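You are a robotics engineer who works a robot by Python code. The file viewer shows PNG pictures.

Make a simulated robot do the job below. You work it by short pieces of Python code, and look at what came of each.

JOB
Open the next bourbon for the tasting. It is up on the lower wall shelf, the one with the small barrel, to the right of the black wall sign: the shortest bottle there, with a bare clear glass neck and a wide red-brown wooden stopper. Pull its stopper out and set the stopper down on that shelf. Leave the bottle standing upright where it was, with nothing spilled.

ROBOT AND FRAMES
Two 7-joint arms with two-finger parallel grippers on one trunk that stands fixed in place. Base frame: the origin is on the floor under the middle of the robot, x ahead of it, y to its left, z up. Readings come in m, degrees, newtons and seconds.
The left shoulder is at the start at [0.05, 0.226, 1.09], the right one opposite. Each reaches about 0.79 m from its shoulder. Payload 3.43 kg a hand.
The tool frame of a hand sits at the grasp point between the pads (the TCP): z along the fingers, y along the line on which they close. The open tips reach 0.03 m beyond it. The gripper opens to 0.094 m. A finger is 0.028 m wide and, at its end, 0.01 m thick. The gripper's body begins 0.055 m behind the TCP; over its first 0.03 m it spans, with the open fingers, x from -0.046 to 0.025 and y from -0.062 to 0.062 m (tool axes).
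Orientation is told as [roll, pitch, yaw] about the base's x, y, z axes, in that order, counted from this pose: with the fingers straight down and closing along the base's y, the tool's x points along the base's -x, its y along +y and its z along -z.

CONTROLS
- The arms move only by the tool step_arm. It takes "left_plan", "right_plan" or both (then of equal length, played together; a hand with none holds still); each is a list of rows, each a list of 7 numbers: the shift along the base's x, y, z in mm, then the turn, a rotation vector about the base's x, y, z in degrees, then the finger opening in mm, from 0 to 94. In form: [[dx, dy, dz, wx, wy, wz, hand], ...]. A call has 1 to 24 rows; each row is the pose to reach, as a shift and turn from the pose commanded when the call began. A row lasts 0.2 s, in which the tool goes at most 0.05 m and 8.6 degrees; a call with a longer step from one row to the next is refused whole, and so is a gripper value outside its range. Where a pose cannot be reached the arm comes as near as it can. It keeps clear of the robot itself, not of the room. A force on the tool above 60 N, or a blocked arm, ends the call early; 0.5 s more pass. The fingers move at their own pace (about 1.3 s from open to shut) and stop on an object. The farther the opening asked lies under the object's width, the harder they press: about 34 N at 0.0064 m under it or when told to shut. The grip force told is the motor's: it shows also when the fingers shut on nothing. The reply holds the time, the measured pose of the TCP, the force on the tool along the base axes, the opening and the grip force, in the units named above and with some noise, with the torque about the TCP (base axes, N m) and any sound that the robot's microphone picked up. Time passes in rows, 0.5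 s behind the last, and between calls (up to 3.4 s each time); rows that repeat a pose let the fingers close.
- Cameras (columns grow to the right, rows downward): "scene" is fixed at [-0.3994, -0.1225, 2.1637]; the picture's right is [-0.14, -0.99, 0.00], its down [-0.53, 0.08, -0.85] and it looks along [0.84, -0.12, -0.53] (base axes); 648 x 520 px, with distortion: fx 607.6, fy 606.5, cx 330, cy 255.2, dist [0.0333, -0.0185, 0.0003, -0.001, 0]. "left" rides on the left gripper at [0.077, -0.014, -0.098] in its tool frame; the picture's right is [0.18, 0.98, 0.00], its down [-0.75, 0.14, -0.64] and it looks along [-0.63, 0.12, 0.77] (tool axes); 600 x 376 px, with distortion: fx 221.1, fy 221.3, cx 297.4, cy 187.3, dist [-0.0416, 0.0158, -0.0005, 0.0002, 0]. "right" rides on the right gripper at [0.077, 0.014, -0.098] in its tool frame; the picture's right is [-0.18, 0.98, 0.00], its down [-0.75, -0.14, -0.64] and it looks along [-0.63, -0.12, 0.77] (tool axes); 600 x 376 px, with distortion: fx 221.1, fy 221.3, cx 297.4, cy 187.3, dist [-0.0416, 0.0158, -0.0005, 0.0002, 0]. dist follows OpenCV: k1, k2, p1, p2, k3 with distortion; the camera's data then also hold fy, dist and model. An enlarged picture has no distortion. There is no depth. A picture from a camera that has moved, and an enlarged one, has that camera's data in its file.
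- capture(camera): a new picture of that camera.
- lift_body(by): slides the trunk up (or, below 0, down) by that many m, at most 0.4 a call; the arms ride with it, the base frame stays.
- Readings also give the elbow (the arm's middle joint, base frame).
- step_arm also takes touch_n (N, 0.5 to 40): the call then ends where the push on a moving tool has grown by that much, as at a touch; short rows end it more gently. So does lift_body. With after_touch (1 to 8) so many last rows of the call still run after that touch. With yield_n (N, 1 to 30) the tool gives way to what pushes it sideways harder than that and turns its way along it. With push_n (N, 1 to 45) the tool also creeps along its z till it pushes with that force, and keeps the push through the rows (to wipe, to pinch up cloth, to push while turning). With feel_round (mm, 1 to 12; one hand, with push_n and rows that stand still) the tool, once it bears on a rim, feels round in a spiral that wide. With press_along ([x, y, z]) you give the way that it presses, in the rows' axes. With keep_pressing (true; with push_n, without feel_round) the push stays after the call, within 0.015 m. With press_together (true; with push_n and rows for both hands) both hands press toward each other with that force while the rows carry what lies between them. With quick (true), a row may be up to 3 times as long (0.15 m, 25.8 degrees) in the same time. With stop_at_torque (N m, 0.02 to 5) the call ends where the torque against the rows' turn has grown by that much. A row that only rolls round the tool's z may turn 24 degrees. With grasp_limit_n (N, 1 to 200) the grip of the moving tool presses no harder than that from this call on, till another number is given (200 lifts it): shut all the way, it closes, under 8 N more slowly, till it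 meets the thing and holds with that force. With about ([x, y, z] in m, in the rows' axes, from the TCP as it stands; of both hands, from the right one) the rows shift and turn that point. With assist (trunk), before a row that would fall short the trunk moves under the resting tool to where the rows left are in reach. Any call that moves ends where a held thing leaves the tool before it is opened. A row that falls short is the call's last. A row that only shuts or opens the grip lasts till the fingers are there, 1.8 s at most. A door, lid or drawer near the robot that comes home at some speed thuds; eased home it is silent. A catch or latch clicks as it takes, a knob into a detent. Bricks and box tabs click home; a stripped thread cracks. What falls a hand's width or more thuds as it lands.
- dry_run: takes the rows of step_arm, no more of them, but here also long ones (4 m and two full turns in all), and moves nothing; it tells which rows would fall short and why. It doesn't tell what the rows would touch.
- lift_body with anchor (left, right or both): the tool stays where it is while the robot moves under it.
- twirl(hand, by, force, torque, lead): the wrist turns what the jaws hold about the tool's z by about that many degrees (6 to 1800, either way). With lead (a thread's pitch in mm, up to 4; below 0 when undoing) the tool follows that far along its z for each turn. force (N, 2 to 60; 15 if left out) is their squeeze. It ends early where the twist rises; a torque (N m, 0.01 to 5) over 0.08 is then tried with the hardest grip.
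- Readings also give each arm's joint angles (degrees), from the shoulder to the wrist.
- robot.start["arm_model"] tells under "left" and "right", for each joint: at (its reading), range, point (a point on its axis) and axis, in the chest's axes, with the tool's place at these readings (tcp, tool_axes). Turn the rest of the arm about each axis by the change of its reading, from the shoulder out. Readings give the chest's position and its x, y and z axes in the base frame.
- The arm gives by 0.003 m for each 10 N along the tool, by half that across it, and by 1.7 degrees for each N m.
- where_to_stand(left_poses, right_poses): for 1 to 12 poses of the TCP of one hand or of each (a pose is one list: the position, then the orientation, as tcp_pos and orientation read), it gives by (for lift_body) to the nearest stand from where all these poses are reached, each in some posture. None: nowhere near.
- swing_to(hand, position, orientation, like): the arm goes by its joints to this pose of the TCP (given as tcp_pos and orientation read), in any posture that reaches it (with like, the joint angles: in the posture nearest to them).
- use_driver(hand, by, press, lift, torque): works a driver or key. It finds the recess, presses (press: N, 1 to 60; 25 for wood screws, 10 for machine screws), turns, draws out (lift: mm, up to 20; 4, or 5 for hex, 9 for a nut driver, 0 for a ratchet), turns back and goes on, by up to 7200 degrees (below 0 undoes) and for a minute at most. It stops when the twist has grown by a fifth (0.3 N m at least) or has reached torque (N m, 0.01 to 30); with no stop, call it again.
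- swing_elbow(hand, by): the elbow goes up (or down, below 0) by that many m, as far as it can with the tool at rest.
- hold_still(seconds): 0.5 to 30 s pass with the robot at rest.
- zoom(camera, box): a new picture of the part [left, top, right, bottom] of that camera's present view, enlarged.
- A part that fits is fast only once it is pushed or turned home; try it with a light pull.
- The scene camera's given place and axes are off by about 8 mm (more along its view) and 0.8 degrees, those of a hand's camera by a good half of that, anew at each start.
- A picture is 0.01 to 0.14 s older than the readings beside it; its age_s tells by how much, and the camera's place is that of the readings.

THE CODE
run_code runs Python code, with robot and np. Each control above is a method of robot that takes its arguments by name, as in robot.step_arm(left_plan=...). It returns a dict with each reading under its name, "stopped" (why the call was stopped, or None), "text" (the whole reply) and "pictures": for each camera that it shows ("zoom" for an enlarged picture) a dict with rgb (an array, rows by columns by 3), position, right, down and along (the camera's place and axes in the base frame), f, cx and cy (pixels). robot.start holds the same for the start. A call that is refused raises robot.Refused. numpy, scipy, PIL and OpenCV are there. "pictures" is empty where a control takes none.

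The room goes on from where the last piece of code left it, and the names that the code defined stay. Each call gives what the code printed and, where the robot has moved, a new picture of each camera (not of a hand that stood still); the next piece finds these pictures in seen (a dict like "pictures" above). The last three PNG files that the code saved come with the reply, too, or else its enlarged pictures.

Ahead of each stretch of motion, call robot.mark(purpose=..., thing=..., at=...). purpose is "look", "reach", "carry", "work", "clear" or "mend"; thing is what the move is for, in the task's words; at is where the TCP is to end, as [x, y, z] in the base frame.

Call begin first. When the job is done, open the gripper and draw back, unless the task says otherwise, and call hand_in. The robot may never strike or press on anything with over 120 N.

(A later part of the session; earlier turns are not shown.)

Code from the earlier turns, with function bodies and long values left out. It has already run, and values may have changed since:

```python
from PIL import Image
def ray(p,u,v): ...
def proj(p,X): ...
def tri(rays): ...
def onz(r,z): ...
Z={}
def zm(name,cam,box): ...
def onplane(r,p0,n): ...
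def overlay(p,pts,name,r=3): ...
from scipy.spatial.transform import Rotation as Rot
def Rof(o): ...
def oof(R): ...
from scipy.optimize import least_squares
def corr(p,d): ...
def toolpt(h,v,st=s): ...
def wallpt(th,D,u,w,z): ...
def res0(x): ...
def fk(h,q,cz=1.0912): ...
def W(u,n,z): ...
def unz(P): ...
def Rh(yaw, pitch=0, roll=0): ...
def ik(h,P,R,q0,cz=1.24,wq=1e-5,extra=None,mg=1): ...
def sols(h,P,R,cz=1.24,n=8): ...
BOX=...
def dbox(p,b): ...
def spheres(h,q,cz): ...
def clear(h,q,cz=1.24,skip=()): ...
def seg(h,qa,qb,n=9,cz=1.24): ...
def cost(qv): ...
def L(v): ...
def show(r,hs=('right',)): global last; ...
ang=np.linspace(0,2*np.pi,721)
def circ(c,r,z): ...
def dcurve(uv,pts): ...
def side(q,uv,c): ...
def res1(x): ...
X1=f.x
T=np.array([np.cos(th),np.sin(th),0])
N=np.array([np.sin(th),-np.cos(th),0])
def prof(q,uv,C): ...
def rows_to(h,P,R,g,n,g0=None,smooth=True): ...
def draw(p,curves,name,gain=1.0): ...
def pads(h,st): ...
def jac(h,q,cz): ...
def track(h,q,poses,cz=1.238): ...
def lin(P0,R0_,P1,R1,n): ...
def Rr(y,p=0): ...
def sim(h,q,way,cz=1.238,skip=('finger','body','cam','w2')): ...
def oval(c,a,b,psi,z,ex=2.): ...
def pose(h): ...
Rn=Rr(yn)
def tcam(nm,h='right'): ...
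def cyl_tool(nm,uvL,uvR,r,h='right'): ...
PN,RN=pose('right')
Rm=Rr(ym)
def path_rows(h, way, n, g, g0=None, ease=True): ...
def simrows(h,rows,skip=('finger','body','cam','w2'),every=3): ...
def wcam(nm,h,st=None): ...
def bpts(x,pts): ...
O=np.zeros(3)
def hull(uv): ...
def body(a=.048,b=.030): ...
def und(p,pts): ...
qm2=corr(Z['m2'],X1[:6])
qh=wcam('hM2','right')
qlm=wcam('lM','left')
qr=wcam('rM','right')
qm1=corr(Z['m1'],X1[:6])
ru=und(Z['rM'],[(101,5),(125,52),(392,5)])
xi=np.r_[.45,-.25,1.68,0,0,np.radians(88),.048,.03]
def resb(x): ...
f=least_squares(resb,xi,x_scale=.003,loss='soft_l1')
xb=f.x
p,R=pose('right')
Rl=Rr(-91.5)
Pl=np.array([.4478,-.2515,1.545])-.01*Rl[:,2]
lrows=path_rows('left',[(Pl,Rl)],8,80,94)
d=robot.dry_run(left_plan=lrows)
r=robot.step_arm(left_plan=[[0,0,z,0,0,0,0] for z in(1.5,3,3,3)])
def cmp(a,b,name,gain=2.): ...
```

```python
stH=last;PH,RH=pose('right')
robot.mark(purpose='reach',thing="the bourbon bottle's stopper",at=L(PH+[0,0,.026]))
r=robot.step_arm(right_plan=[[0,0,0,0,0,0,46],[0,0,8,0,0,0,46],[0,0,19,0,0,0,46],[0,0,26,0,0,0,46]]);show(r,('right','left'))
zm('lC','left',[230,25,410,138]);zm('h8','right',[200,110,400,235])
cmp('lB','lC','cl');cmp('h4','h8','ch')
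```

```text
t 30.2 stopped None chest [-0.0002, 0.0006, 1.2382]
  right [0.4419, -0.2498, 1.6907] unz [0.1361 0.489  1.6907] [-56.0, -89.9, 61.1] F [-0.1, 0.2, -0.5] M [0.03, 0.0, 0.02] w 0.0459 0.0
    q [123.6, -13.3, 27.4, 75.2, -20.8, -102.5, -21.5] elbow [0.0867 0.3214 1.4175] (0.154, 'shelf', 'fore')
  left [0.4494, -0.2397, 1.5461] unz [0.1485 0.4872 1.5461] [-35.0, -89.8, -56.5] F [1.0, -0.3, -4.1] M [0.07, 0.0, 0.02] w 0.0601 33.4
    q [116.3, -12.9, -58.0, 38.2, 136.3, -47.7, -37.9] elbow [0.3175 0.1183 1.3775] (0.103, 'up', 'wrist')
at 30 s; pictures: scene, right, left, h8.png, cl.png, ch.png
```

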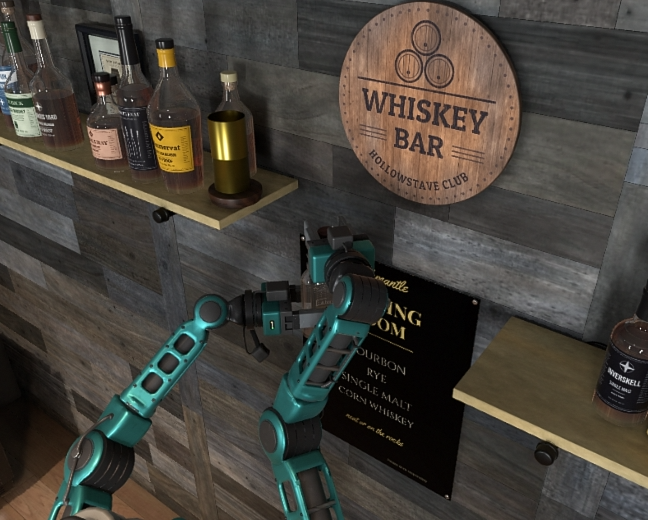

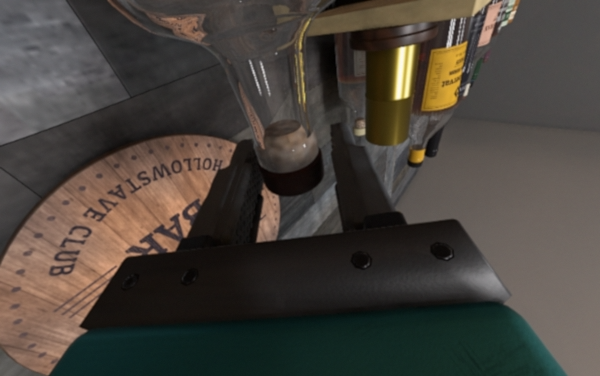

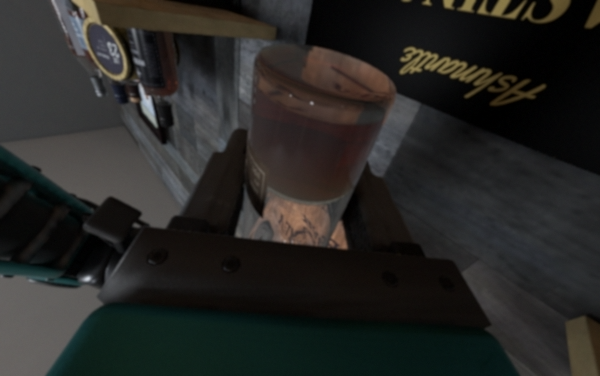

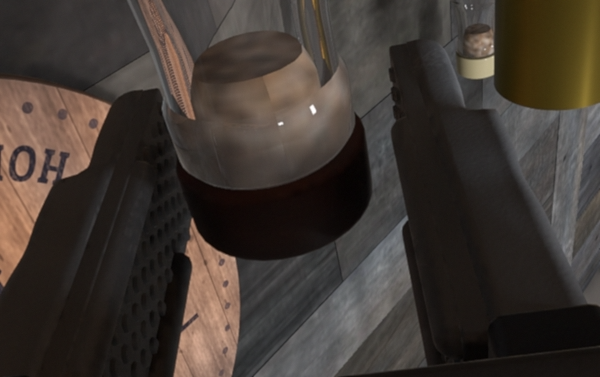

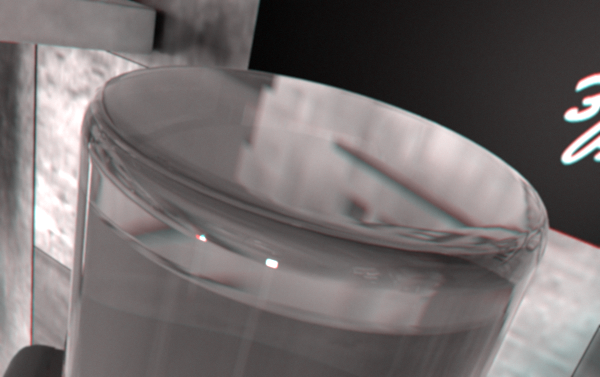

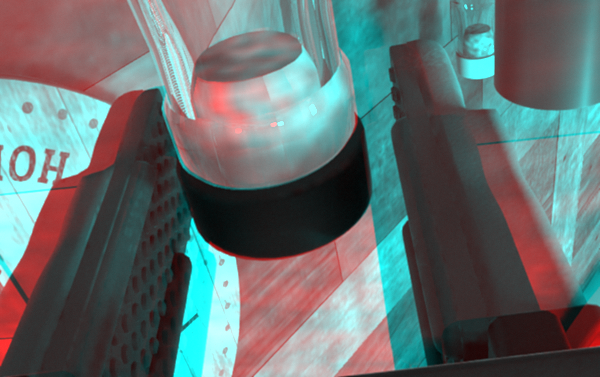

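```python
Pc,Rc=pose('right')
robot.mark(purpose='work',thing="the bourbon bottle's stopper",at=L(Pc+[0,0,.032]))
r=robot.step_arm(right_plan=[[0,0,0,0,0,0,0]]+[[0,0,z,0,0,0,0] for z in(1,3,5,7,9,11,13,16,19,23,28,32)],grasp_limit_n=200);show(r,('right','left'));print([l for l in r['text'].split('\n') if 'sound' in l or 'heard' in l])
zm('lD','left',[230,25,410,138]);zm('h9','right',[170,60,420,217]);zm('m4','scene',[270,190,400,330])
cmp('lC','lD','cl')
```

```text
t 33.8 stopped None chest [-0.0003, 0.0006, 1.2382]
  right [0.4424, -0.2513, 1.7223] unz [0.1354 0.4905 1.7223] [-27.4, -89.8, 32.6] F [-0.7, -0.3, 1.0] M [0.02, 0.0, 0.0] w 0.0349 33.2
    q [129.6, -10.7, 27.6, 64.3, -20.3, -98.7, -18.8] elbow [0.0652 0.3189 1.4431] (0.158, 'shelf', 'fore')
  left [0.4493, -0.2398, 1.5461] unz [0.1484 0.4872 1.5461] [-32.3, -89.8, -59.2] F [-0.1, -0.1, -5.6] M [0.08, 0.02, 0.02] w 0.0601 33.6
    q [116.3, -12.9, -58.0, 38.2, 136.3, -47.7, -37.9] elbow [0.3175 0.1183 1.3775] (0.103, 'up', 'wrist')
['heard: pop']
at 34 s; pictures: scene, right, h9.png, m4.png, cl.png
```

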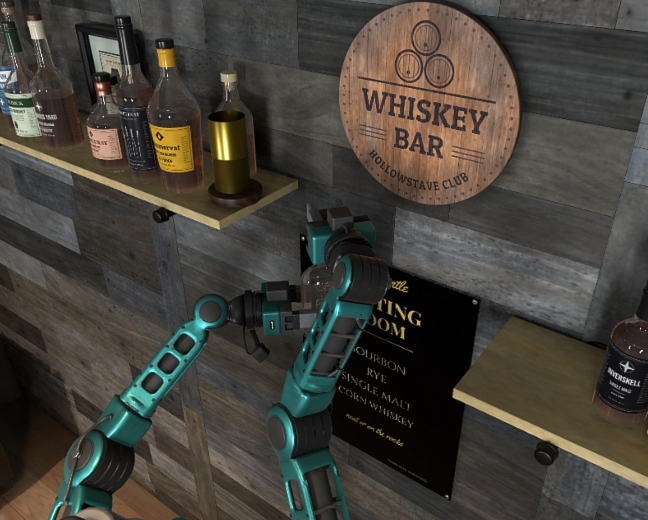

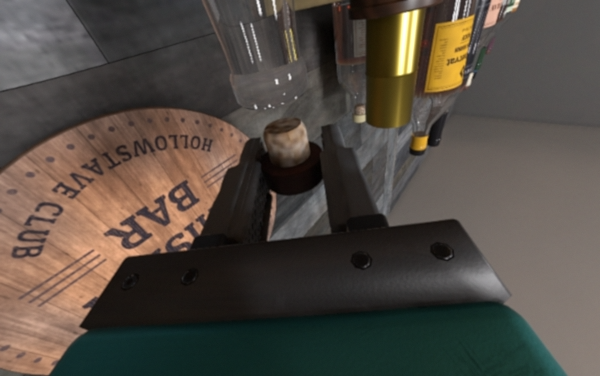

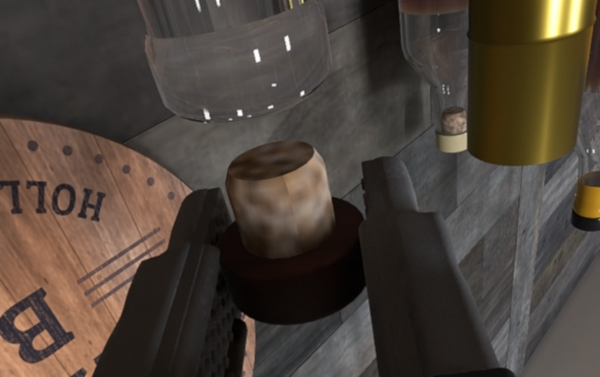

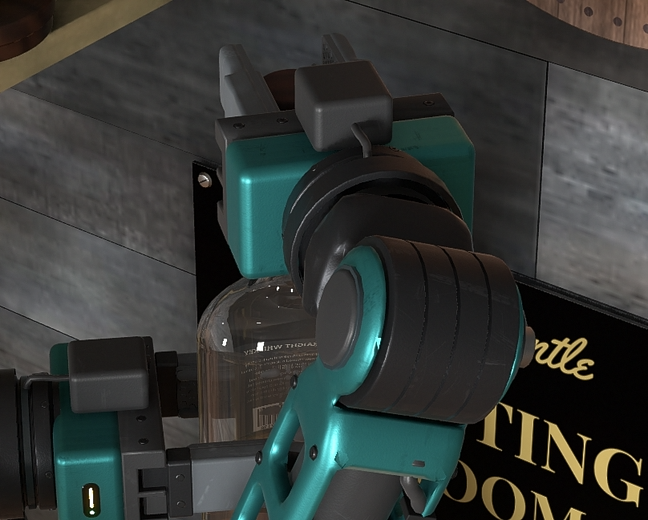

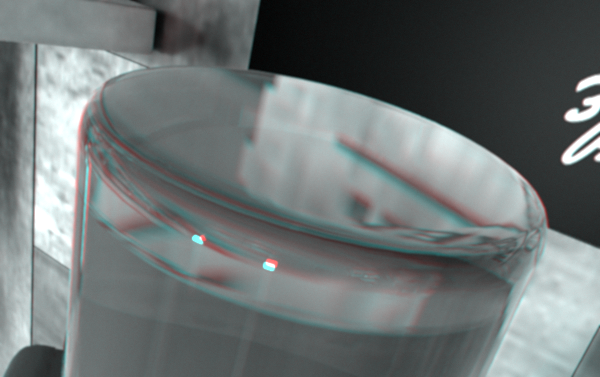

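```python
zm('sc','scene',[440,300,560,420]);zm('lsh','left',[60,0,300,150])
Image.fromarray(np.clip(Z['lsh']['rgb']*2.2,0,255).astype('uint8')).save('lsh.png')
q9=tcam('h9')
def tcirc(x,r,h):
    # x: cap-bottom centre in tool, tilts about tool y, z; axis up = -tool x
    pts=np.stack([np.full_like(ang,-h),r*np.cos(ang),r*np.sin(ang)],1)
    return x[:3]+pts@Rot.from_rotvec([0,x[3],x[4]]).as_matrix().T
def rs(x):
    return np.r_[dcurve(proj(q9,tcirc(x,.0159,.014)),[(255,319),(280,324),(310,321),(340,310),(358,295)]),
      dcurve(proj(q9,tcirc(x,.0167,0)),[(225,233),(350,202),(220,250)]),
      dcurve(proj(q9,tcirc(x,x[7],0)),[(250,252),(270,259),(295,257),(318,246),(332,228)]),
      dcurve(proj(q9,tcirc(x,x[6],-x[5])),[(231,168),(245,152),(275,142),(300,141),(314,150),(300,168),(270,179),(245,180)])]
f=least_squares(rs,[.014,0,.008,0,0,.014,.0085,.01],x_scale=.003);xs=f.x;print(xs,np.degrees(xs[3:5]),np.round(f.fun,1))
draw(q9,[tcirc(xs,.0159,.014)[::8],tcirc(xs,.0167,0)[::8],tcirc(xs,xs[6],-xs[5])[::10]],'ov',2.5)
for yw in(-50,-60):
    Rp=Rr(yw,1.5);Ps=W(-.185,.517,1.55)-.008*Rp[:,2]
    sim('right',last['right_joint angles'],[('mid',W(-.05,.5,1.70),Rr(-35)),('over',Ps+[0,0,.05],Rp),('place',Ps,Rp)])
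```

```text
[ 0.0112 -0.0015  0.0106  0.0023 -0.001   0.018   0.0088  0.0101] [ 0.1331 -0.058 ] [ 1.4 -0.3 -0.9  0.   0.2 -0.3  1.  -0.9  1.4  0.5  0.5 -0.8 -1.4 -1.   0.2 -0.2  0.3  0.7  0.  -0.  -0.1]
mid      [ 127.    0.   10.   82.  -42. -107.  -25.] err 0.0 elb [0.0366 0.3622 1.4353] (0.119, 'shelf', 'fore')
over     [ 117.   14.   12.  106.  -46. -112.  -43.] err 0.0 elb [0.0004 0.4283 1.3889] (0.051, 'shelf', 'fore')
place    [ 110.   14.   15.  118.  -45. -115.  -46.] err 0.0002 elb [0.01   0.4422 1.3546] (0.052, 'shelf', 'fore')
mid      [ 127.    0.   10.   82.  -42. -107.  -25.] err 0.0 elb [0.0366 0.3622 1.4353] (0.119, 'shelf', 'fore')
over     [ 113.   15.    7.  106.  -51. -108.  -38.] err 0.0 elb [0.0042 0.4374 1.37  ] (0.055, 'shelf', 'fore')
place    [ 105.   15.   10.  118.  -50. -110.  -41.] err 0.0 elb [0.0121 0.4506 1.3317] (0.054, 'shelf', 'fore')
at 34 s; pictures: sc.png, lsh.png, ov.png
```

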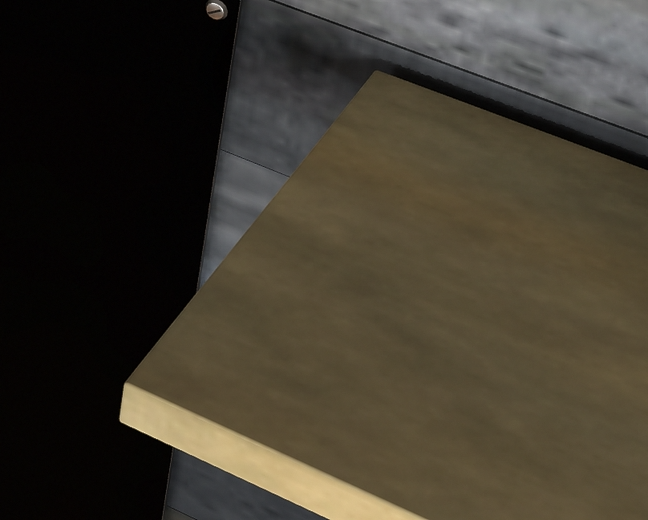

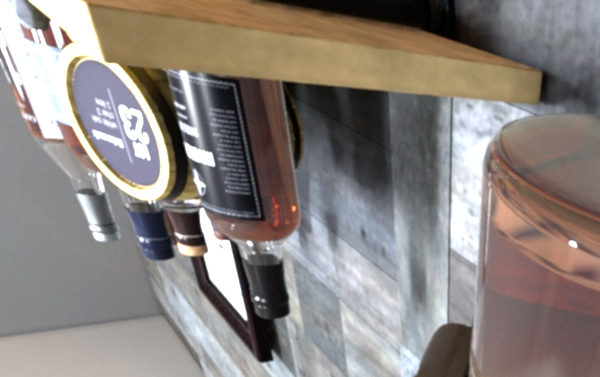

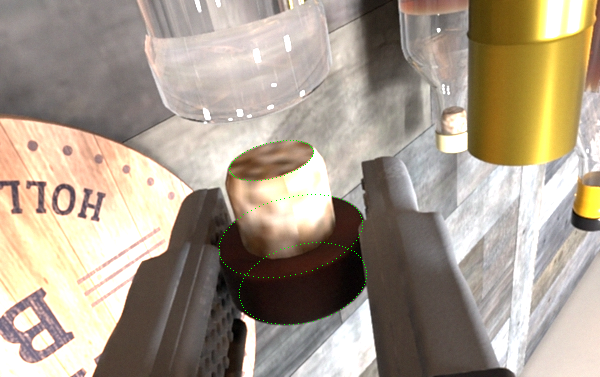

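```python
qsc=corr(Z['sc'],X1[:6]);ql_=wcam('lsh','left')
for a,b in(((125,384),(103,59)),((120,420),(86,4)),((376,70),(540,103))):
    X,e=tri([ray(qsc,*a),ray(ql_,*b)]);print(unz(X),np.round(e,4))
Rp=Rr(-60,0);Sp=W(-.187,.519,0);Ps=Sp+[0,0,1.551]-.009*Rp[:,2]
P0,R0r=pose('right')
rows=path_rows('right',[(P0+[-.03,-.04,.004],Rr(-3)),(W(-.06,.495,1.69),Rr(-42)),(Ps+[0,0,.06]+.01*T,Rp),(Ps+[0,0,.012],Rp)],18,0)
simrows('right',rows,skip=(),every=2);print(robot.dry_run(right_plan=rows)['text'])
```

```text
[-0.1237  0.4599  1.5194] [0.0001 0.0001]
[-0.1236  0.4599  1.5022] [0.0001 0.0001]
[-0.1231  0.6886  1.5185] [0.0005 0.0005]
1 [0.1229 0.4921 1.725 ] [130. -10.  27.  65. -21. -99. -19.] (0.132, 'wall', 'finger')
3 [0.0888 0.4968 1.7274] [ 131.   -8.   25.   67.  -24. -101.  -20.] (0.129, 'wall', 'finger')
5 [0.0414 0.4978 1.7231] [ 130.   -6.   19.   72.  -31. -104.  -20.] (0.132, 'wall', 'finger')
7 [-0.0133  0.495   1.7076] [ 127.   -3.   11.   79.  -41. -106.  -22.] (0.123, 'shelf', 'cam')
9 [-0.0721  0.496   1.6852] [ 123.    2.    5.   87.  -48. -107.  -26.] (0.09, 'shelf', 'cam')
11 [-0.137   0.5052  1.6515] [ 118.   10.    4.   96.  -51. -106.  -31.] (0.047, 'shelf', 'cam')
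13 [-0.1737  0.5103  1.6132] [ 113.   14.    6.  105.  -51. -106.  -36.] (0.02, 'shelf', 'cam')
15 [-0.1831  0.5105  1.5776] [ 108.   15.    9.  113.  -50. -108.  -40.] (0.018, 'shelf', 'cam')
17 [-0.1847  0.5103  1.563 ] [ 106.   15.   10.  116.  -49. -108.  -41.] (0.015, 'shelf', 'body')
max step 37.187518910564435 8.417495906333352
every row is in reach
at 34 s; pictures: scene
```

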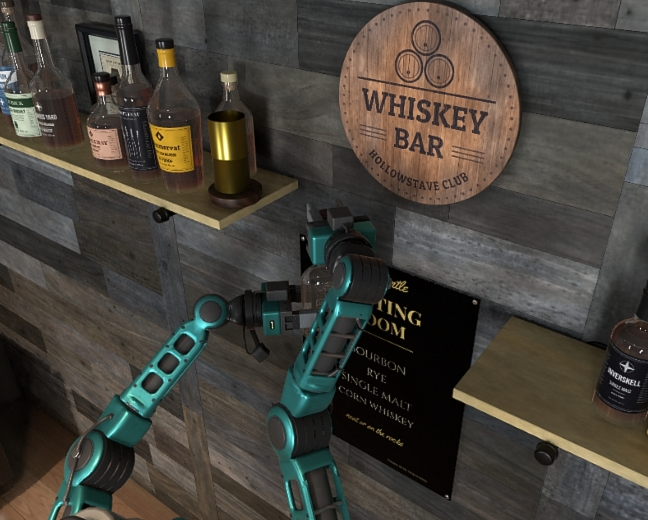

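```python
BOX['shelf']=([-1.2,.459,1.501],[-.123,.72,1.520])
Ps=Sp+[0,0,1.5495]-.009*Rp[:,2]
rows=path_rows('right',[(P0+[-.03,-.04,.004],Rr(-5)),(W(-.06,.495,1.69),Rr(-42)),(Ps+[0,0,.06]+.01*T,Rp),(Ps+[0,0,.007],Rp)],19,0)
robot.mark(purpose='carry',thing="the stopper",at=L(Ps))
r=robot.step_arm(right_plan=rows);show(r)
if r['stopped'] is None and np.linalg.norm(r['right_contact_force'])<3 and np.linalg.norm(pose('right')[0]-Ps-[0,0,.007])<.004:
    r=robot.step_arm(right_plan=[[0,0,-z,0,0,0,0] for z in(1.5,3,4,5,6,7,8,9,10,11,12)],touch_n=2);show(r)
zm('h10','right',[170,60,420,217]);zm('sc2','scene',[420,310,600,450])
```

```text
t 38.0 stopped None chest [-0.0004, 0.0007, 1.2392]
  right [0.2307, -0.4915, 1.5553] unz [-0.1842  0.5108  1.5553] [-121.0, -89.9, 61.2] F [0.9, -0.7, -0.4] M [-0.03, 0.02, 0.04] w 0.0349 33.2
    q [107.8, 3.9, 17.9, 117.9, -58.0, -98.8, -48.8] elbow [0.0566 0.4143 1.3502] (0.076, 'shelf', 'fore')
t 40.3 stopped stopped in row 9 (right hand): the force on the tool changed by as much as was asked; the commanded pose now lies on the row's line, as far along as the tool got chest [-0.0004, 0.0007, 1.2392]
  right [0.2305, -0.4931, 1.5482] unz [-0.1854  0.5118  1.5482] [-116.4, -89.8, 56.4] F [-0.9, 0.8, 0.2] M [-0.01, 0.02, 0.04] w 0.0349 32.9
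    q [106.9, 3.9, 18.4, 119.3, -57.6, -98.9, -49.3] elbow [0.0561 0.4138 1.3433] (0.075, 'shelf', 'fore')
at 40 s; pictures: scene, right, left, h10.png, sc2.png
```

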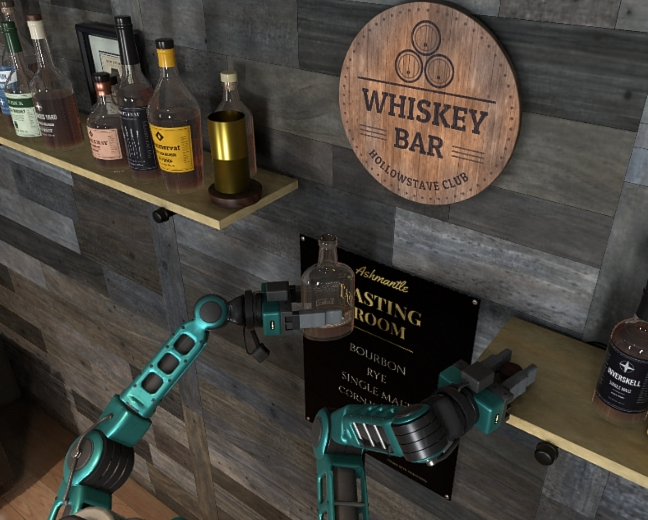

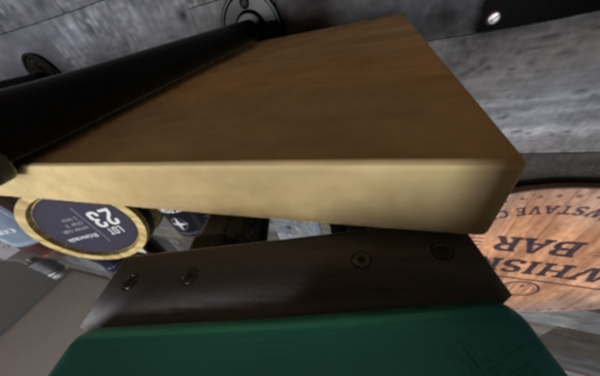

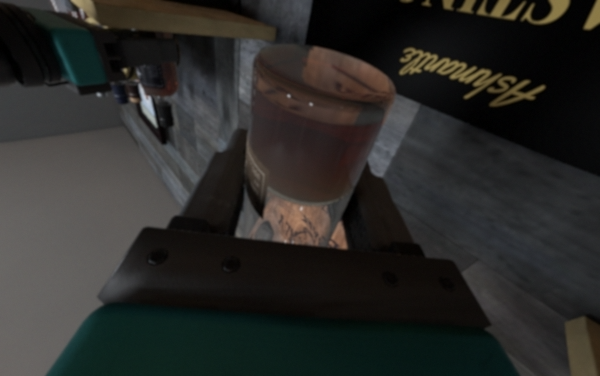

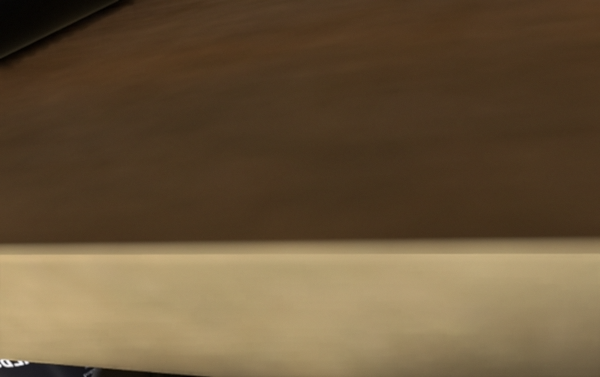

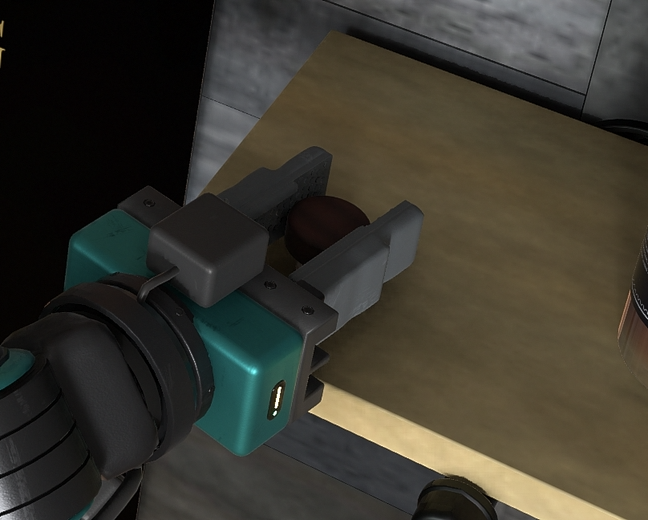

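```python
zm('mo','scene',[290,225,370,289])
Pq=PH+[0,0,.007]
p1,_=pose('right')
way=[(p1+[0,0,.03],Rp),(p1+[0,0,.07]+.012*T,Rp),(W(-.06,.495,1.69),Rr(-42)),(np.r_[PH[:2],1.716]+[-.02,-.03,0],Rr(-3)),(np.r_[PH[:2],1.706],Rm),(Pq+[0,0,.012],Rm),(Pq,Rm)]
rows=[[0,0,0,0,0,0,52]]+path_rows('right',way,22,52)
simrows('right',rows,skip=(),every=2);d=robot.dry_run(right_plan=rows);print(d['text'])
print(PH,onz(ray(corr(Z['mo'],X1[:6]),305,108),1.678))
```

```text
1 [-0.1854  0.5109  1.551 ] [107.   4.  18. 119. -58. -99. -49.] (0.007, 'shelf', 'body')
3 [-0.1854  0.5109  1.5708] [110.   4.  17. 114. -58. -98. -47.] (0.02, 'shelf', 'cam')
5 [-0.1779  0.511   1.6091] [115.   4.  15. 106. -60. -97. -43.] (0.021, 'shelf', 'cam')
7 [-0.1493  0.508   1.6455] [119.   2.  13.  97. -61. -97. -38.] (0.044, 'shelf', 'cam')
9 [-0.0943  0.4991  1.6778] [124.  -4.  14.  89. -59. -99. -33.] (0.081, 'shelf', 'cam')
11 [-0.0366  0.4942  1.6961] [ 126.   -8.   17.   83.  -54. -101.  -29.] (0.114, 'shelf', 'cam')
13 [0.0192 0.4963 1.7082] [ 129.  -12.   23.   78.  -47. -100.  -26.] (0.138, 'shelf', 'cam')
15 [0.0705 0.4977 1.7149] [130. -14.  29.  73. -38. -99. -25.] (0.131, 'wall', 'finger')
17 [0.1158 0.4928 1.7144] [130. -15.  34.  70. -32. -98. -25.] (0.132, 'wall', 'finger')
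19 [0.1347 0.4887 1.6972] [128. -18.  36.  74. -30. -99. -26.] (0.135, 'wall', 'finger')
21 [0.1347 0.4887 1.6759] [ 124.  -20.   36.   80.  -30. -101.  -29.] (0.135, 'wall', 'finger')
22 [0.1347 0.4887 1.6734] [ 124.  -20.   36.   81.  -30. -102.  -29.] (0.135, 'wall', 'finger')
max step 33.66942662970116 7.0395912143378245
every row is in reach
[ 0.4406 -0.2505  1.6664] [ 0.4485 -0.2515  1.678 ]
at 40 s; pictures: scene, mo.png
```

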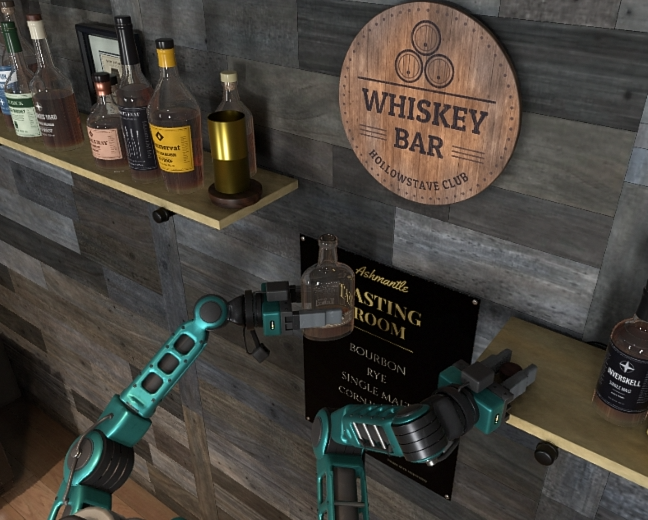

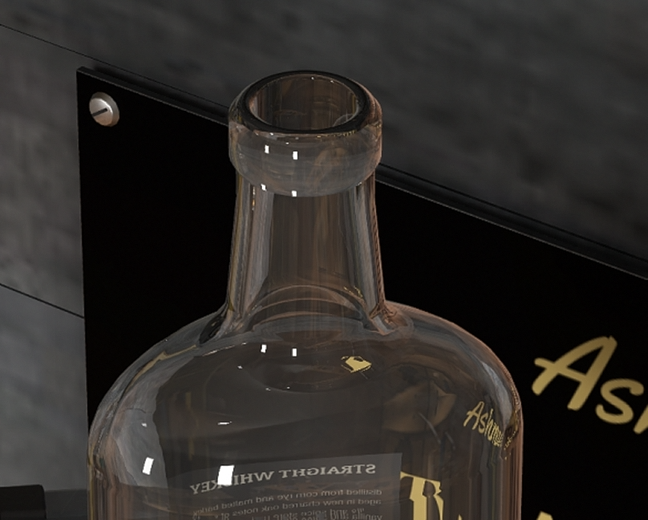

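```python
Pq=np.array([.4413,-.2508,1.670])
way[-3:]=[(np.r_[Pq[:2],1.706],Rm),(Pq+[0,0,.012],Rm),(Pq,Rm)]
robot.mark(purpose='clear',thing="the stopper",at=L(p1+[0,0,.03]))
r=robot.step_arm(right_plan=[[0,0,0,0,0,0,50]]);show(r)
rows=path_rows('right',way,21,50)
robot.mark(purpose='reach',thing="the bourbon bottle's neck",at=L(Pq))
r=robot.step_arm(right_plan=rows);show(r,('right','left'))
zm('h11','right',[180,90,420,240]);zm('sc3','scene',[460,330,560,410])
Image.fromarray(np.clip(Z['h11']['rgb']*2.,0,255).astype('uint8')).save('h11.png')
```

```text
t 41.1 stopped None chest [-0.0003, 0.0006, 1.2392]
  right [0.23, -0.4932, 1.548] unz [-0.1859  0.5115  1.548 ] [-94.2, -90.0, 34.3] F [-1.1, 0.3, -0.7] M [-0.04, -0.01, -0.02] w 0.0498 0.0
    q [106.9, 3.9, 18.4, 119.3, -57.6, -98.9, -49.4] elbow [0.0561 0.4138 1.3433] (0.075, 'shelf', 'fore')
t 45.6 stopped None chest [-0.0003, 0.0004, 1.239]
  right [0.4418, -0.2519, 1.6699] unz [0.1345 0.4905 1.6699] [112.4, -89.7, -107.5] F [0.2, 1.0, -0.2] M [0.0, 0.03, -0.02] w 0.0498 0.0
    q [119.1, -14.2, 25.8, 82.2, -19.7, -104.8, -21.8] elbow [0.0999 0.329  1.3985] (0.152, 'shelf', 'fore')
  left [0.4482, -0.2419, 1.5457] unz [0.1461 0.4879 1.5457] [-34.2, -89.9, -57.4] F [-0.1, -0.7, -6.3] M [0.05, -0.01, 0.02] w 0.0601 33.7
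    q [116.1, -12.9, -58.0, 38.5, 136.1, -47.5, -37.8] elbow [0.318  0.1181 1.3747] (0.103, 'up', 'wrist')
at 46 s; pictures: scene, right, sc3.png, h11.png
```

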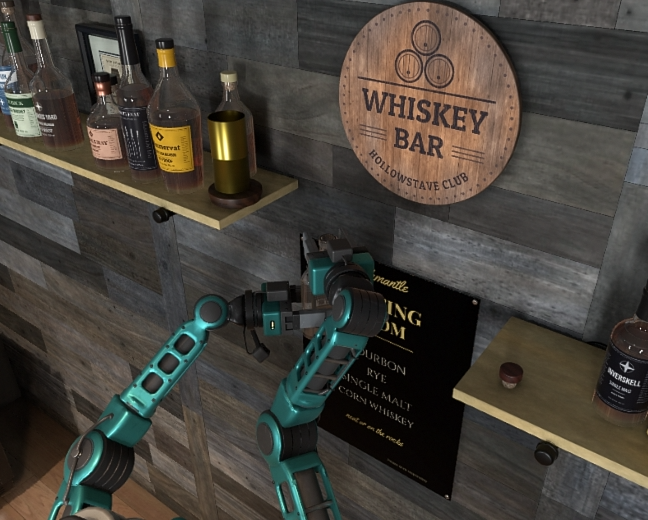

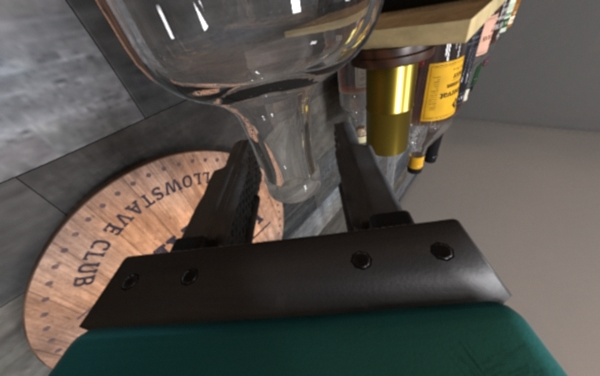

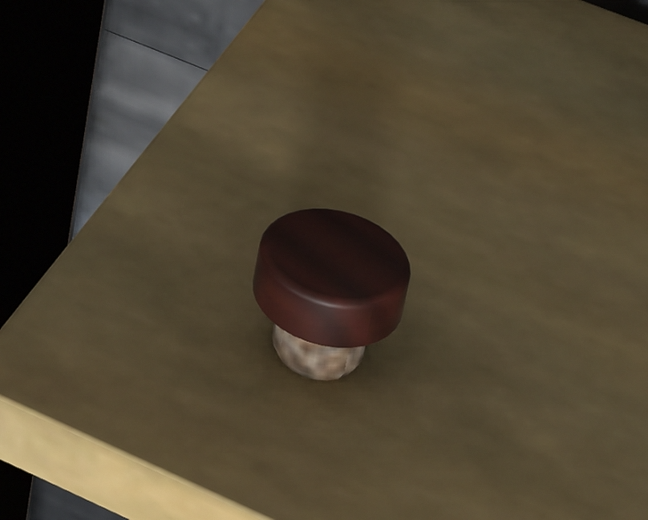

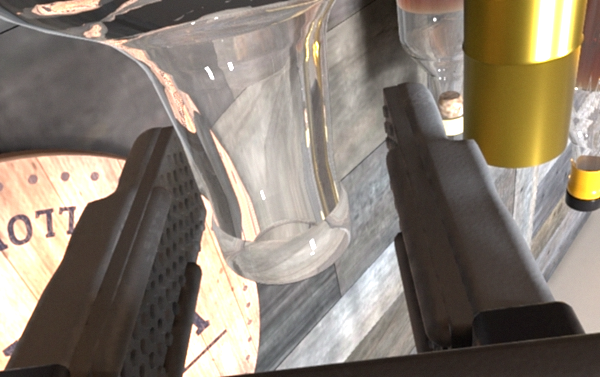

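```python
print(cyl_tool('h11',(213,232),(349,212),.0155),cyl_tool('hB',(223,240),(351,232),.0155))
r=robot.step_arm(right_plan=[[0,0,0,0,0,0,0]]);show(r,('right','left'))
zm('hT0','right',[180,40,420,240]);zm('lT0','left',[230,25,410,138])
robot.mark(purpose='carry',thing="the bourbon bottle",at=L(Pq+[0,0,.006]))
r=robot.step_arm(right_plan=[[0,0,z,0,0,0,0] for z in(2,4,6,6,6,6)]);show(r,('right','left'));print(r.get('right_mean force'),r.get('left_mean force'))
zm('hT1','right',[180,40,420,240]);zm('lT1','left',[230,25,410,138])
cmp('hT0','hT1','ch');cmp('lT0','lT1','cl')
```

```text
(np.float64(-10.179755676152931), np.float64(-0.0029599986865135094), np.float64(0.007716147058212178)) (np.float64(-9.835587101748095), np.float64(-0.003391540179053352), np.float64(0.013731204753323734))
t 46.5 stopped None chest [-0.0003, 0.0005, 1.239]
  right [0.4422, -0.252, 1.6701] unz [0.1347 0.4908 1.6701] [134.3, -90.0, -129.5] F [1.0, -2.8, 0.6] M [-0.08, -0.06, -0.06] w 0.03 34.0
    q [119.1, -14.1, 25.7, 82.1, -19.7, -104.8, -22.0] elbow [0.0999 0.329  1.3985] (0.152, 'shelf', 'fore')
  left [0.4482, -0.2412, 1.5459] unz [0.1466 0.4874 1.5459] [157.0, -89.9, 111.5] F [-1.2, 3.0, -7.3] M [-0.13, -0.08, 0.0] w 0.0601 33.1
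    q [115.9, -12.7, -58.0, 39.0, 136.1, -47.1, -38.0] elbow [0.318  0.1148 1.3757] (0.104, 'up', 'wrist')
t 47.8 stopped None chest [-0.0003, 0.0006, 1.239]
  right [0.4427, -0.2501, 1.6728] unz [0.1364 0.4898 1.6728] [34.9, -89.8, -29.9] F [-0.6, 1.3, -13.0] M [-0.08, 0.06, -0.03] w 0.0299 33.6
    q [120.0, -13.8, 25.7, 80.5, -19.7, -104.5, -21.5] elbow [0.0977 0.3271 1.4034] (0.154, 'shelf', 'fore')
  left [0.4495, -0.2398, 1.5503] unz [0.1485 0.4873 1.5503] [-124.9, -89.5, 33.4] F [0.6, 0.4, 6.3] M [0.06, 0.14, 0.07] w 0.0601 33.3
    q [116.5, -13.0, -57.8, 38.0, 136.3, -47.4, -37.6] elbow [0.3172 0.1169 1.3792] (0.102, 'up', 'wrist')
[-0.53, -0.19, -11.83] [0.63, 0.49, 5.98]
at 48 s; pictures: scene, right, left, lT1.png, ch.png, cl.png
```

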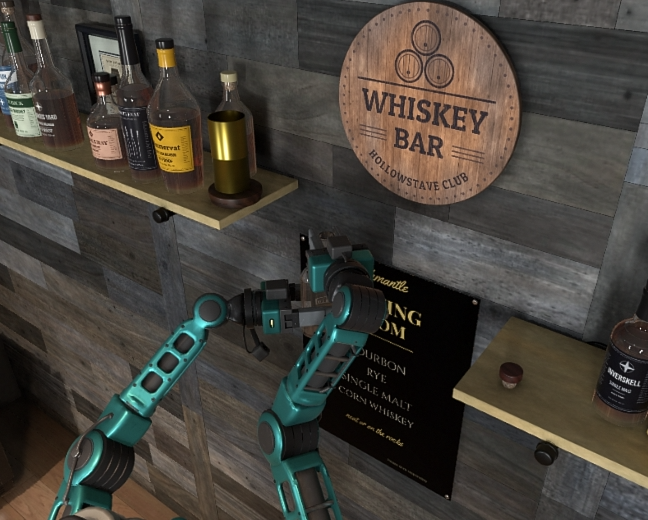

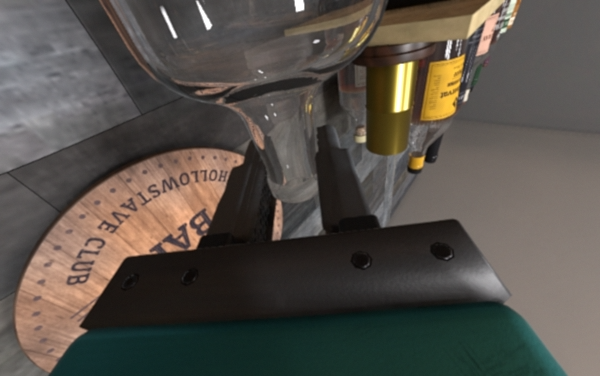

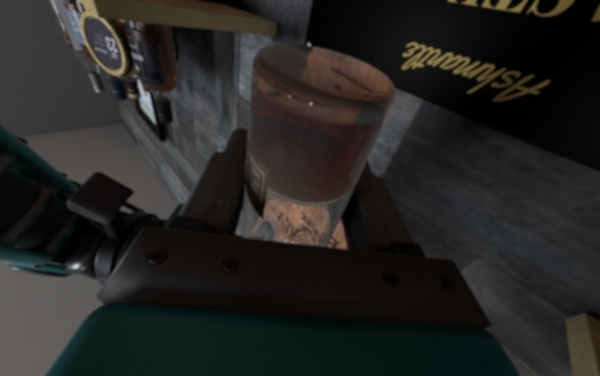

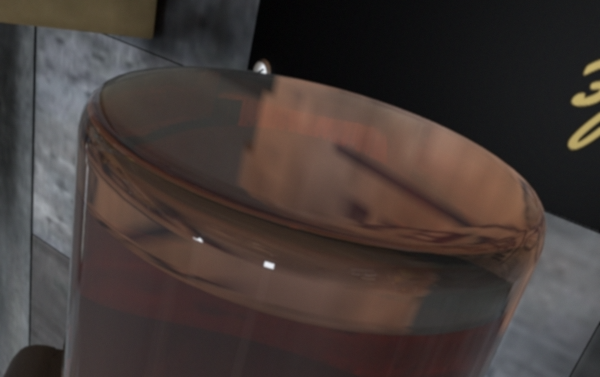

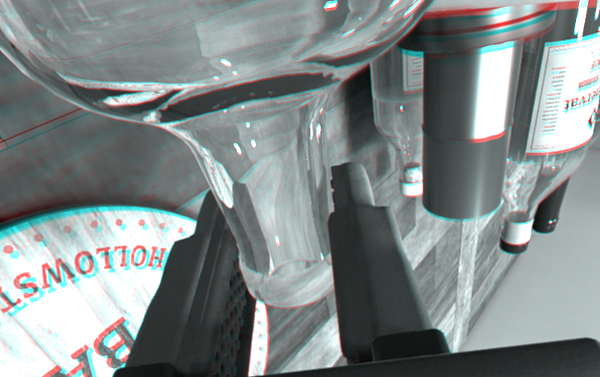

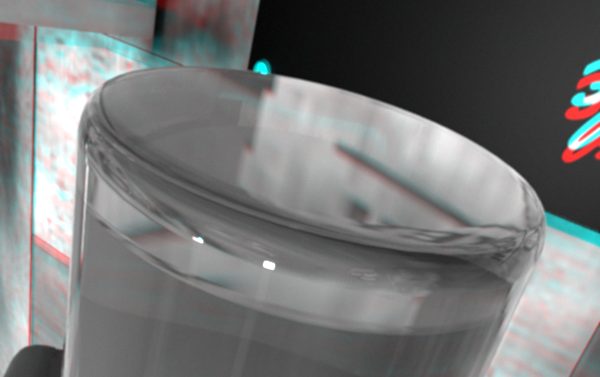

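```python
r=robot.hold_still(seconds=2);show(r,('right','left'));print(r.get('right_mean force'),r.get('left_mean force'))
zm('hT2','right',[180,40,420,240]);cmp('hT1','hT2','ch')
```

```text
t 49.8 stopped None chest [-0.0003, 0.0006, 1.239]
  right [0.4424, -0.2501, 1.6731] unz [0.1362 0.4896 1.6731] [58.6, -89.9, -53.8] F [-2.0, -0.7, -13.3] M [-0.09, 0.02, 0.0] w 0.0294 33.7
    q [120.0, -13.8, 25.7, 80.5, -19.7, -104.4, -21.5] elbow [0.0977 0.3271 1.4034] (0.154, 'shelf', 'fore')
  left [0.4494, -0.2399, 1.5504] unz [0.1484 0.4873 1.5504] [-130.0, -89.5, 38.4] F [1.1, -0.1, 7.2] M [0.0, 0.11, 0.01] w 0.0601 32.9
    q [116.5, -13.0, -57.8, 38.0, 136.4, -47.4, -37.6] elbow [0.3175 0.1183 1.377 ] (0.102, 'up', 'wrist')
[-0.81, 0.15, -12.56] [0.77, -0.38, 7.01]
at 50 s; pictures: scene, right, left, hT2.png, ch.png
```

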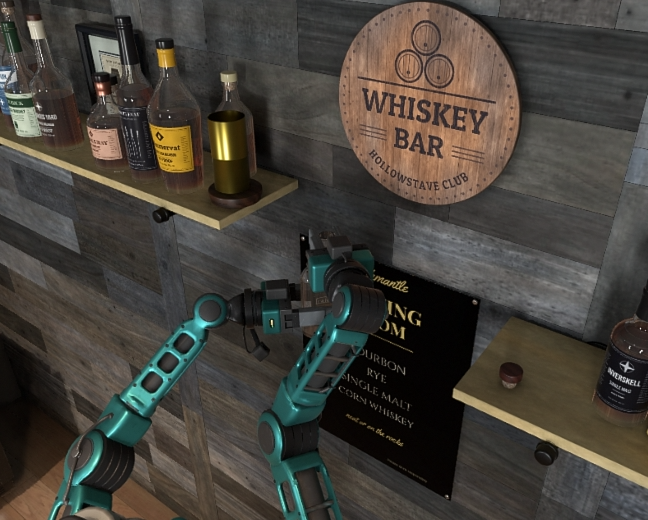

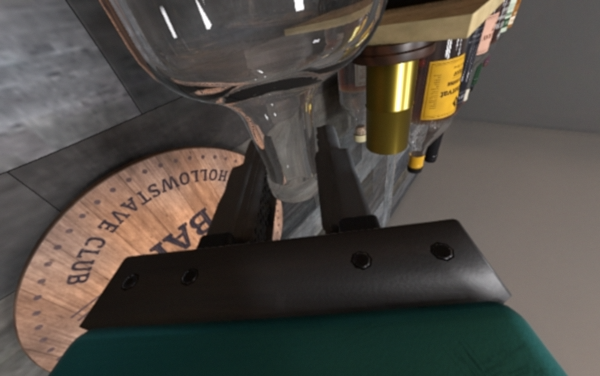

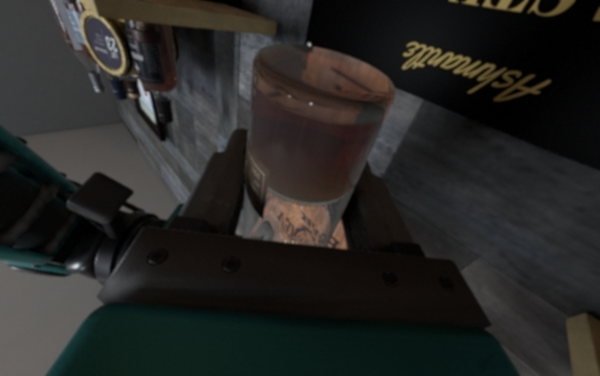

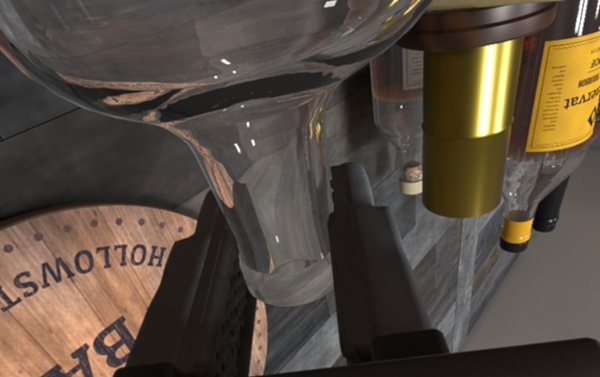

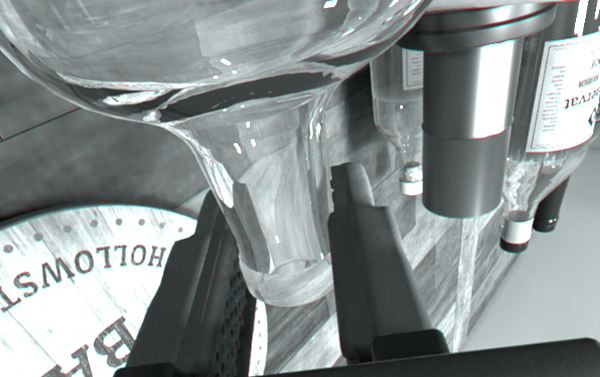

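```python
pl,_=pose('left');back=-Rl[:,2]*130
robot.mark(purpose='clear',thing="the bourbon bottle",at=L(pl+back/1000))
e=(1-np.cos(np.pi*np.arange(1,8)/7))/2
r=robot.step_arm(left_plan=[[0,0,3.5,0,0,0,0],[0,0,3.5,0,0,0,84]]+[[back[0]*a,back[1]*a,3.5,0,0,0,94] for a in e]);show(r,('right','left'))
zm('hT3','right',[180,40,420,240]);cmp('hT2','hT3','ch')
zm('lM2','left',[140,15,440,225]);Image.fromarray(np.clip(Z['lM2']['rgb']*1.7,0,255).astype('uint8')).save('lM2.png')
zm('m5','scene',[250,170,450,380]);st5=last
```

```text
t 52.4 stopped None chest [0.0008, -0.0005, 1.2395]
  right [0.4426, -0.2495, 1.676] unz [0.1368 0.4893 1.676 ] [87.1, -89.8, -82.2] F [0.4, 0.3, -6.6] M [0.01, 0.01, 0.01] w 0.0294 33.9
    q [120.1, -13.8, 25.8, 80.3, -19.7, -104.3, -21.4] elbow [0.0953 0.3257 1.403 ] (0.154, 'shelf', 'fore')
  left [0.4512, -0.11, 1.5496] unz [0.2415 0.3967 1.5496] [36.5, -89.9, -127.8] F [0.2, -0.9, -0.1] M [-0.02, 0.0, 0.01] w 0.0939 0.0
    q [110.8, 9.6, -57.0, 62.1, 136.4, -50.1, -30.9] elbow [0.4167 0.0494 1.3538] (0.16, 'up', 'wrist')
at 52 s; pictures: scene, right, left, ch.png, lM2.png, m5.png
```

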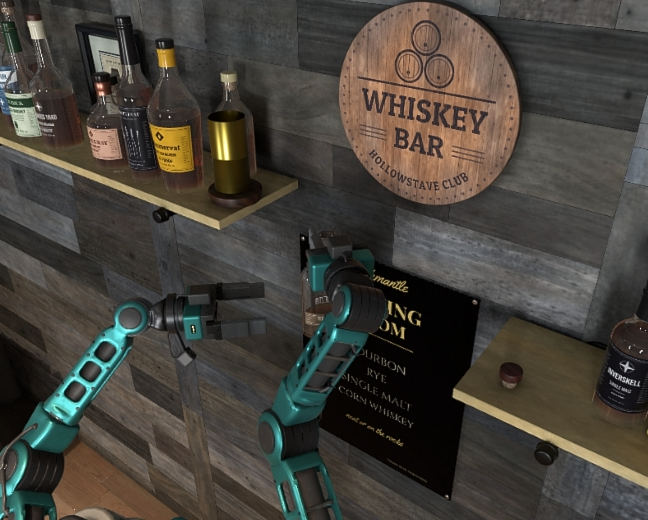

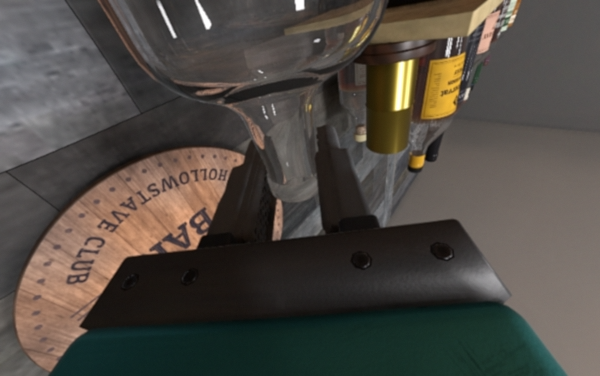

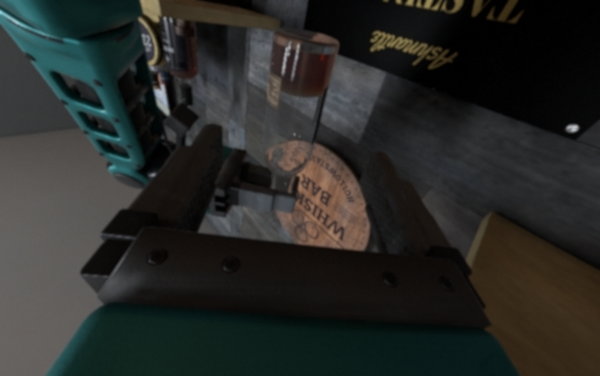

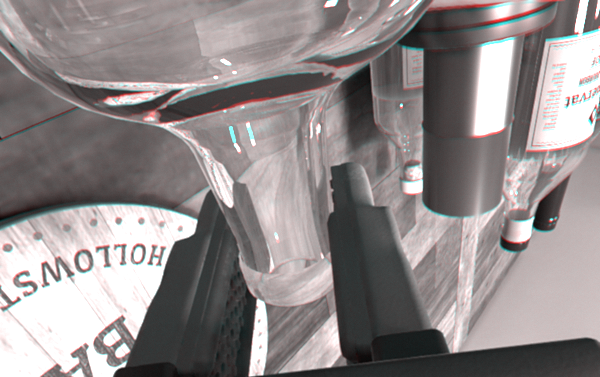

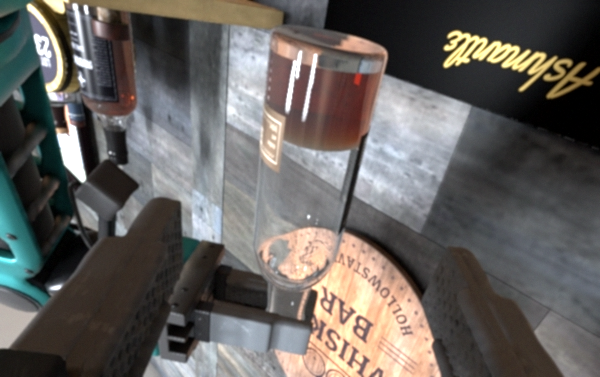

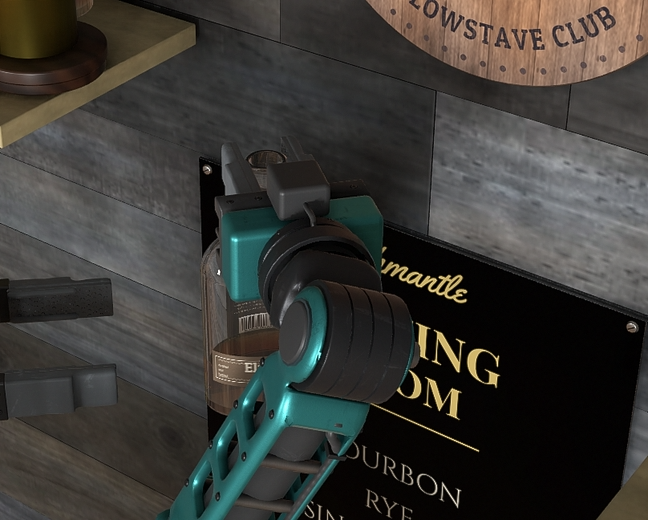

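```python
def body(a=.046,b=.0293): return np.r_[oval(O,a,b,0,-.187)[::6],oval(O,a,b,0,-.085)[::6],oval(O,a-.004,b-.003,0,-.193)[::6]]
qh=wcam('hT3','right');qlm=wcam('lM2','left');qm1=corr(Z['m5'],X1[:6])
def resb2(x):
    r=[];B=body()
    r+=list(dcurve(proj(qh,bpts(x,circ(O,.015,-.002))),[(250,293),(270,304),(295,305),(320,295)])/2)
    r+=list((proj(qm1,x[:3])[0]-(267,159))/1.)
    r+=list(dcurve(hull(proj(qlm,bpts(x,B))),[(271,50),(265,100),(256,200),(385,68),(368,135),(346,218),(305,27),(345,34)])/2)
    r+=list(dcurve(hull(proj(qm1,bpts(x,B))),[(201,282),(206,392),(222,413)])/1.5)
    r+=[(x[5]-np.radians(88.5))/.05]
    return np.array(r)
f=least_squares(resb2,np.r_[.45,-.25,1.684,0,0,np.radians(88)],x_scale=.003,loss='soft_l1');xb=f.x;print(xb,np.degrees(xb[3:6]),np.round(f.fun,1))
p,R=pose('right');bt=R.T@(bpts(xb,np.array([[0,0,-.193]]))[0]-p);print('mouth',R.T@(xb[:3]-p),'base',bt)
Ct=W(-.143,.655,1.519);Pb=Ct-Rn@bt;print(Pb,unz(Pb),PN)
way=[(W(.07,.525,1.712),Rr(-15)),(W(-.02,.585,1.73),Rr(-45)),(W(-.085,.622,1.73),Rr(-60)),(Pb+[0,0,.022]-.004*N,Rn)]
rows=path_rows('right',way,24,0);simrows('right',rows,skip=());print(robot.dry_run(right_plan=rows)['text'])
```

```text
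[ 0.451  -0.2508  1.6841  0.0039  0.0217  1.5735] [ 0.2217  1.2407 90.1521] [-0.3  0.2 -0.1  0.3  0.1  0.3  1.  -0.1 -0.8 -0.4  0.1  1.   0.4  0.1 -0.5  0.5 -1.8  0.6]
mouth [-0.0086 -0.0019  0.0087] base [ 0.1844 -0.0015  0.0047]
[ 0.3609 -0.5596  1.7034] [-0.1402  0.651   1.7034] [ 0.3624 -0.556   1.6896]
2 [0.1266 0.4939 1.6822] [ 121.  -13.   25.   79.  -21. -104.  -21.] (0.131, 'wall', 'finger')
5 [0.0991 0.5083 1.6993] [ 124.   -9.   22.   75.  -26. -101.  -20.] (0.119, 'wall', 'finger')
8 [0.0584 0.5323 1.7155] [126.  -5.  17.  69. -32. -98. -18.] (0.1, 'wall', 'finger')
11 [0.0117 0.5641 1.7272] [127.   0.  11.  63. -41. -92. -14.] (0.077, 'wall', 'finger')
14 [-0.0389  0.5965  1.73  ] [128.   6.   6.  57. -49. -87.  -9.] (0.048, 'wall', 'finger')
17 [-0.0879  0.6235  1.73  ] [129.  11.   4.  52. -53. -82.  -6.] (0.015, 'wall', 'finger')
20 [-0.1259  0.6409  1.727 ] [129.  15.   5.  51. -52. -79.  -8.] (-0.004, 'wall', 'finger')
23 [-0.1402  0.647   1.7254] [130.  16.   5.  50. -52. -78.  -9.] (-0.01, 'wall', 'finger')
max step 20.16215094419903 5.5961249453587225
every row is in reach
at 52 s; pictures: scene
```

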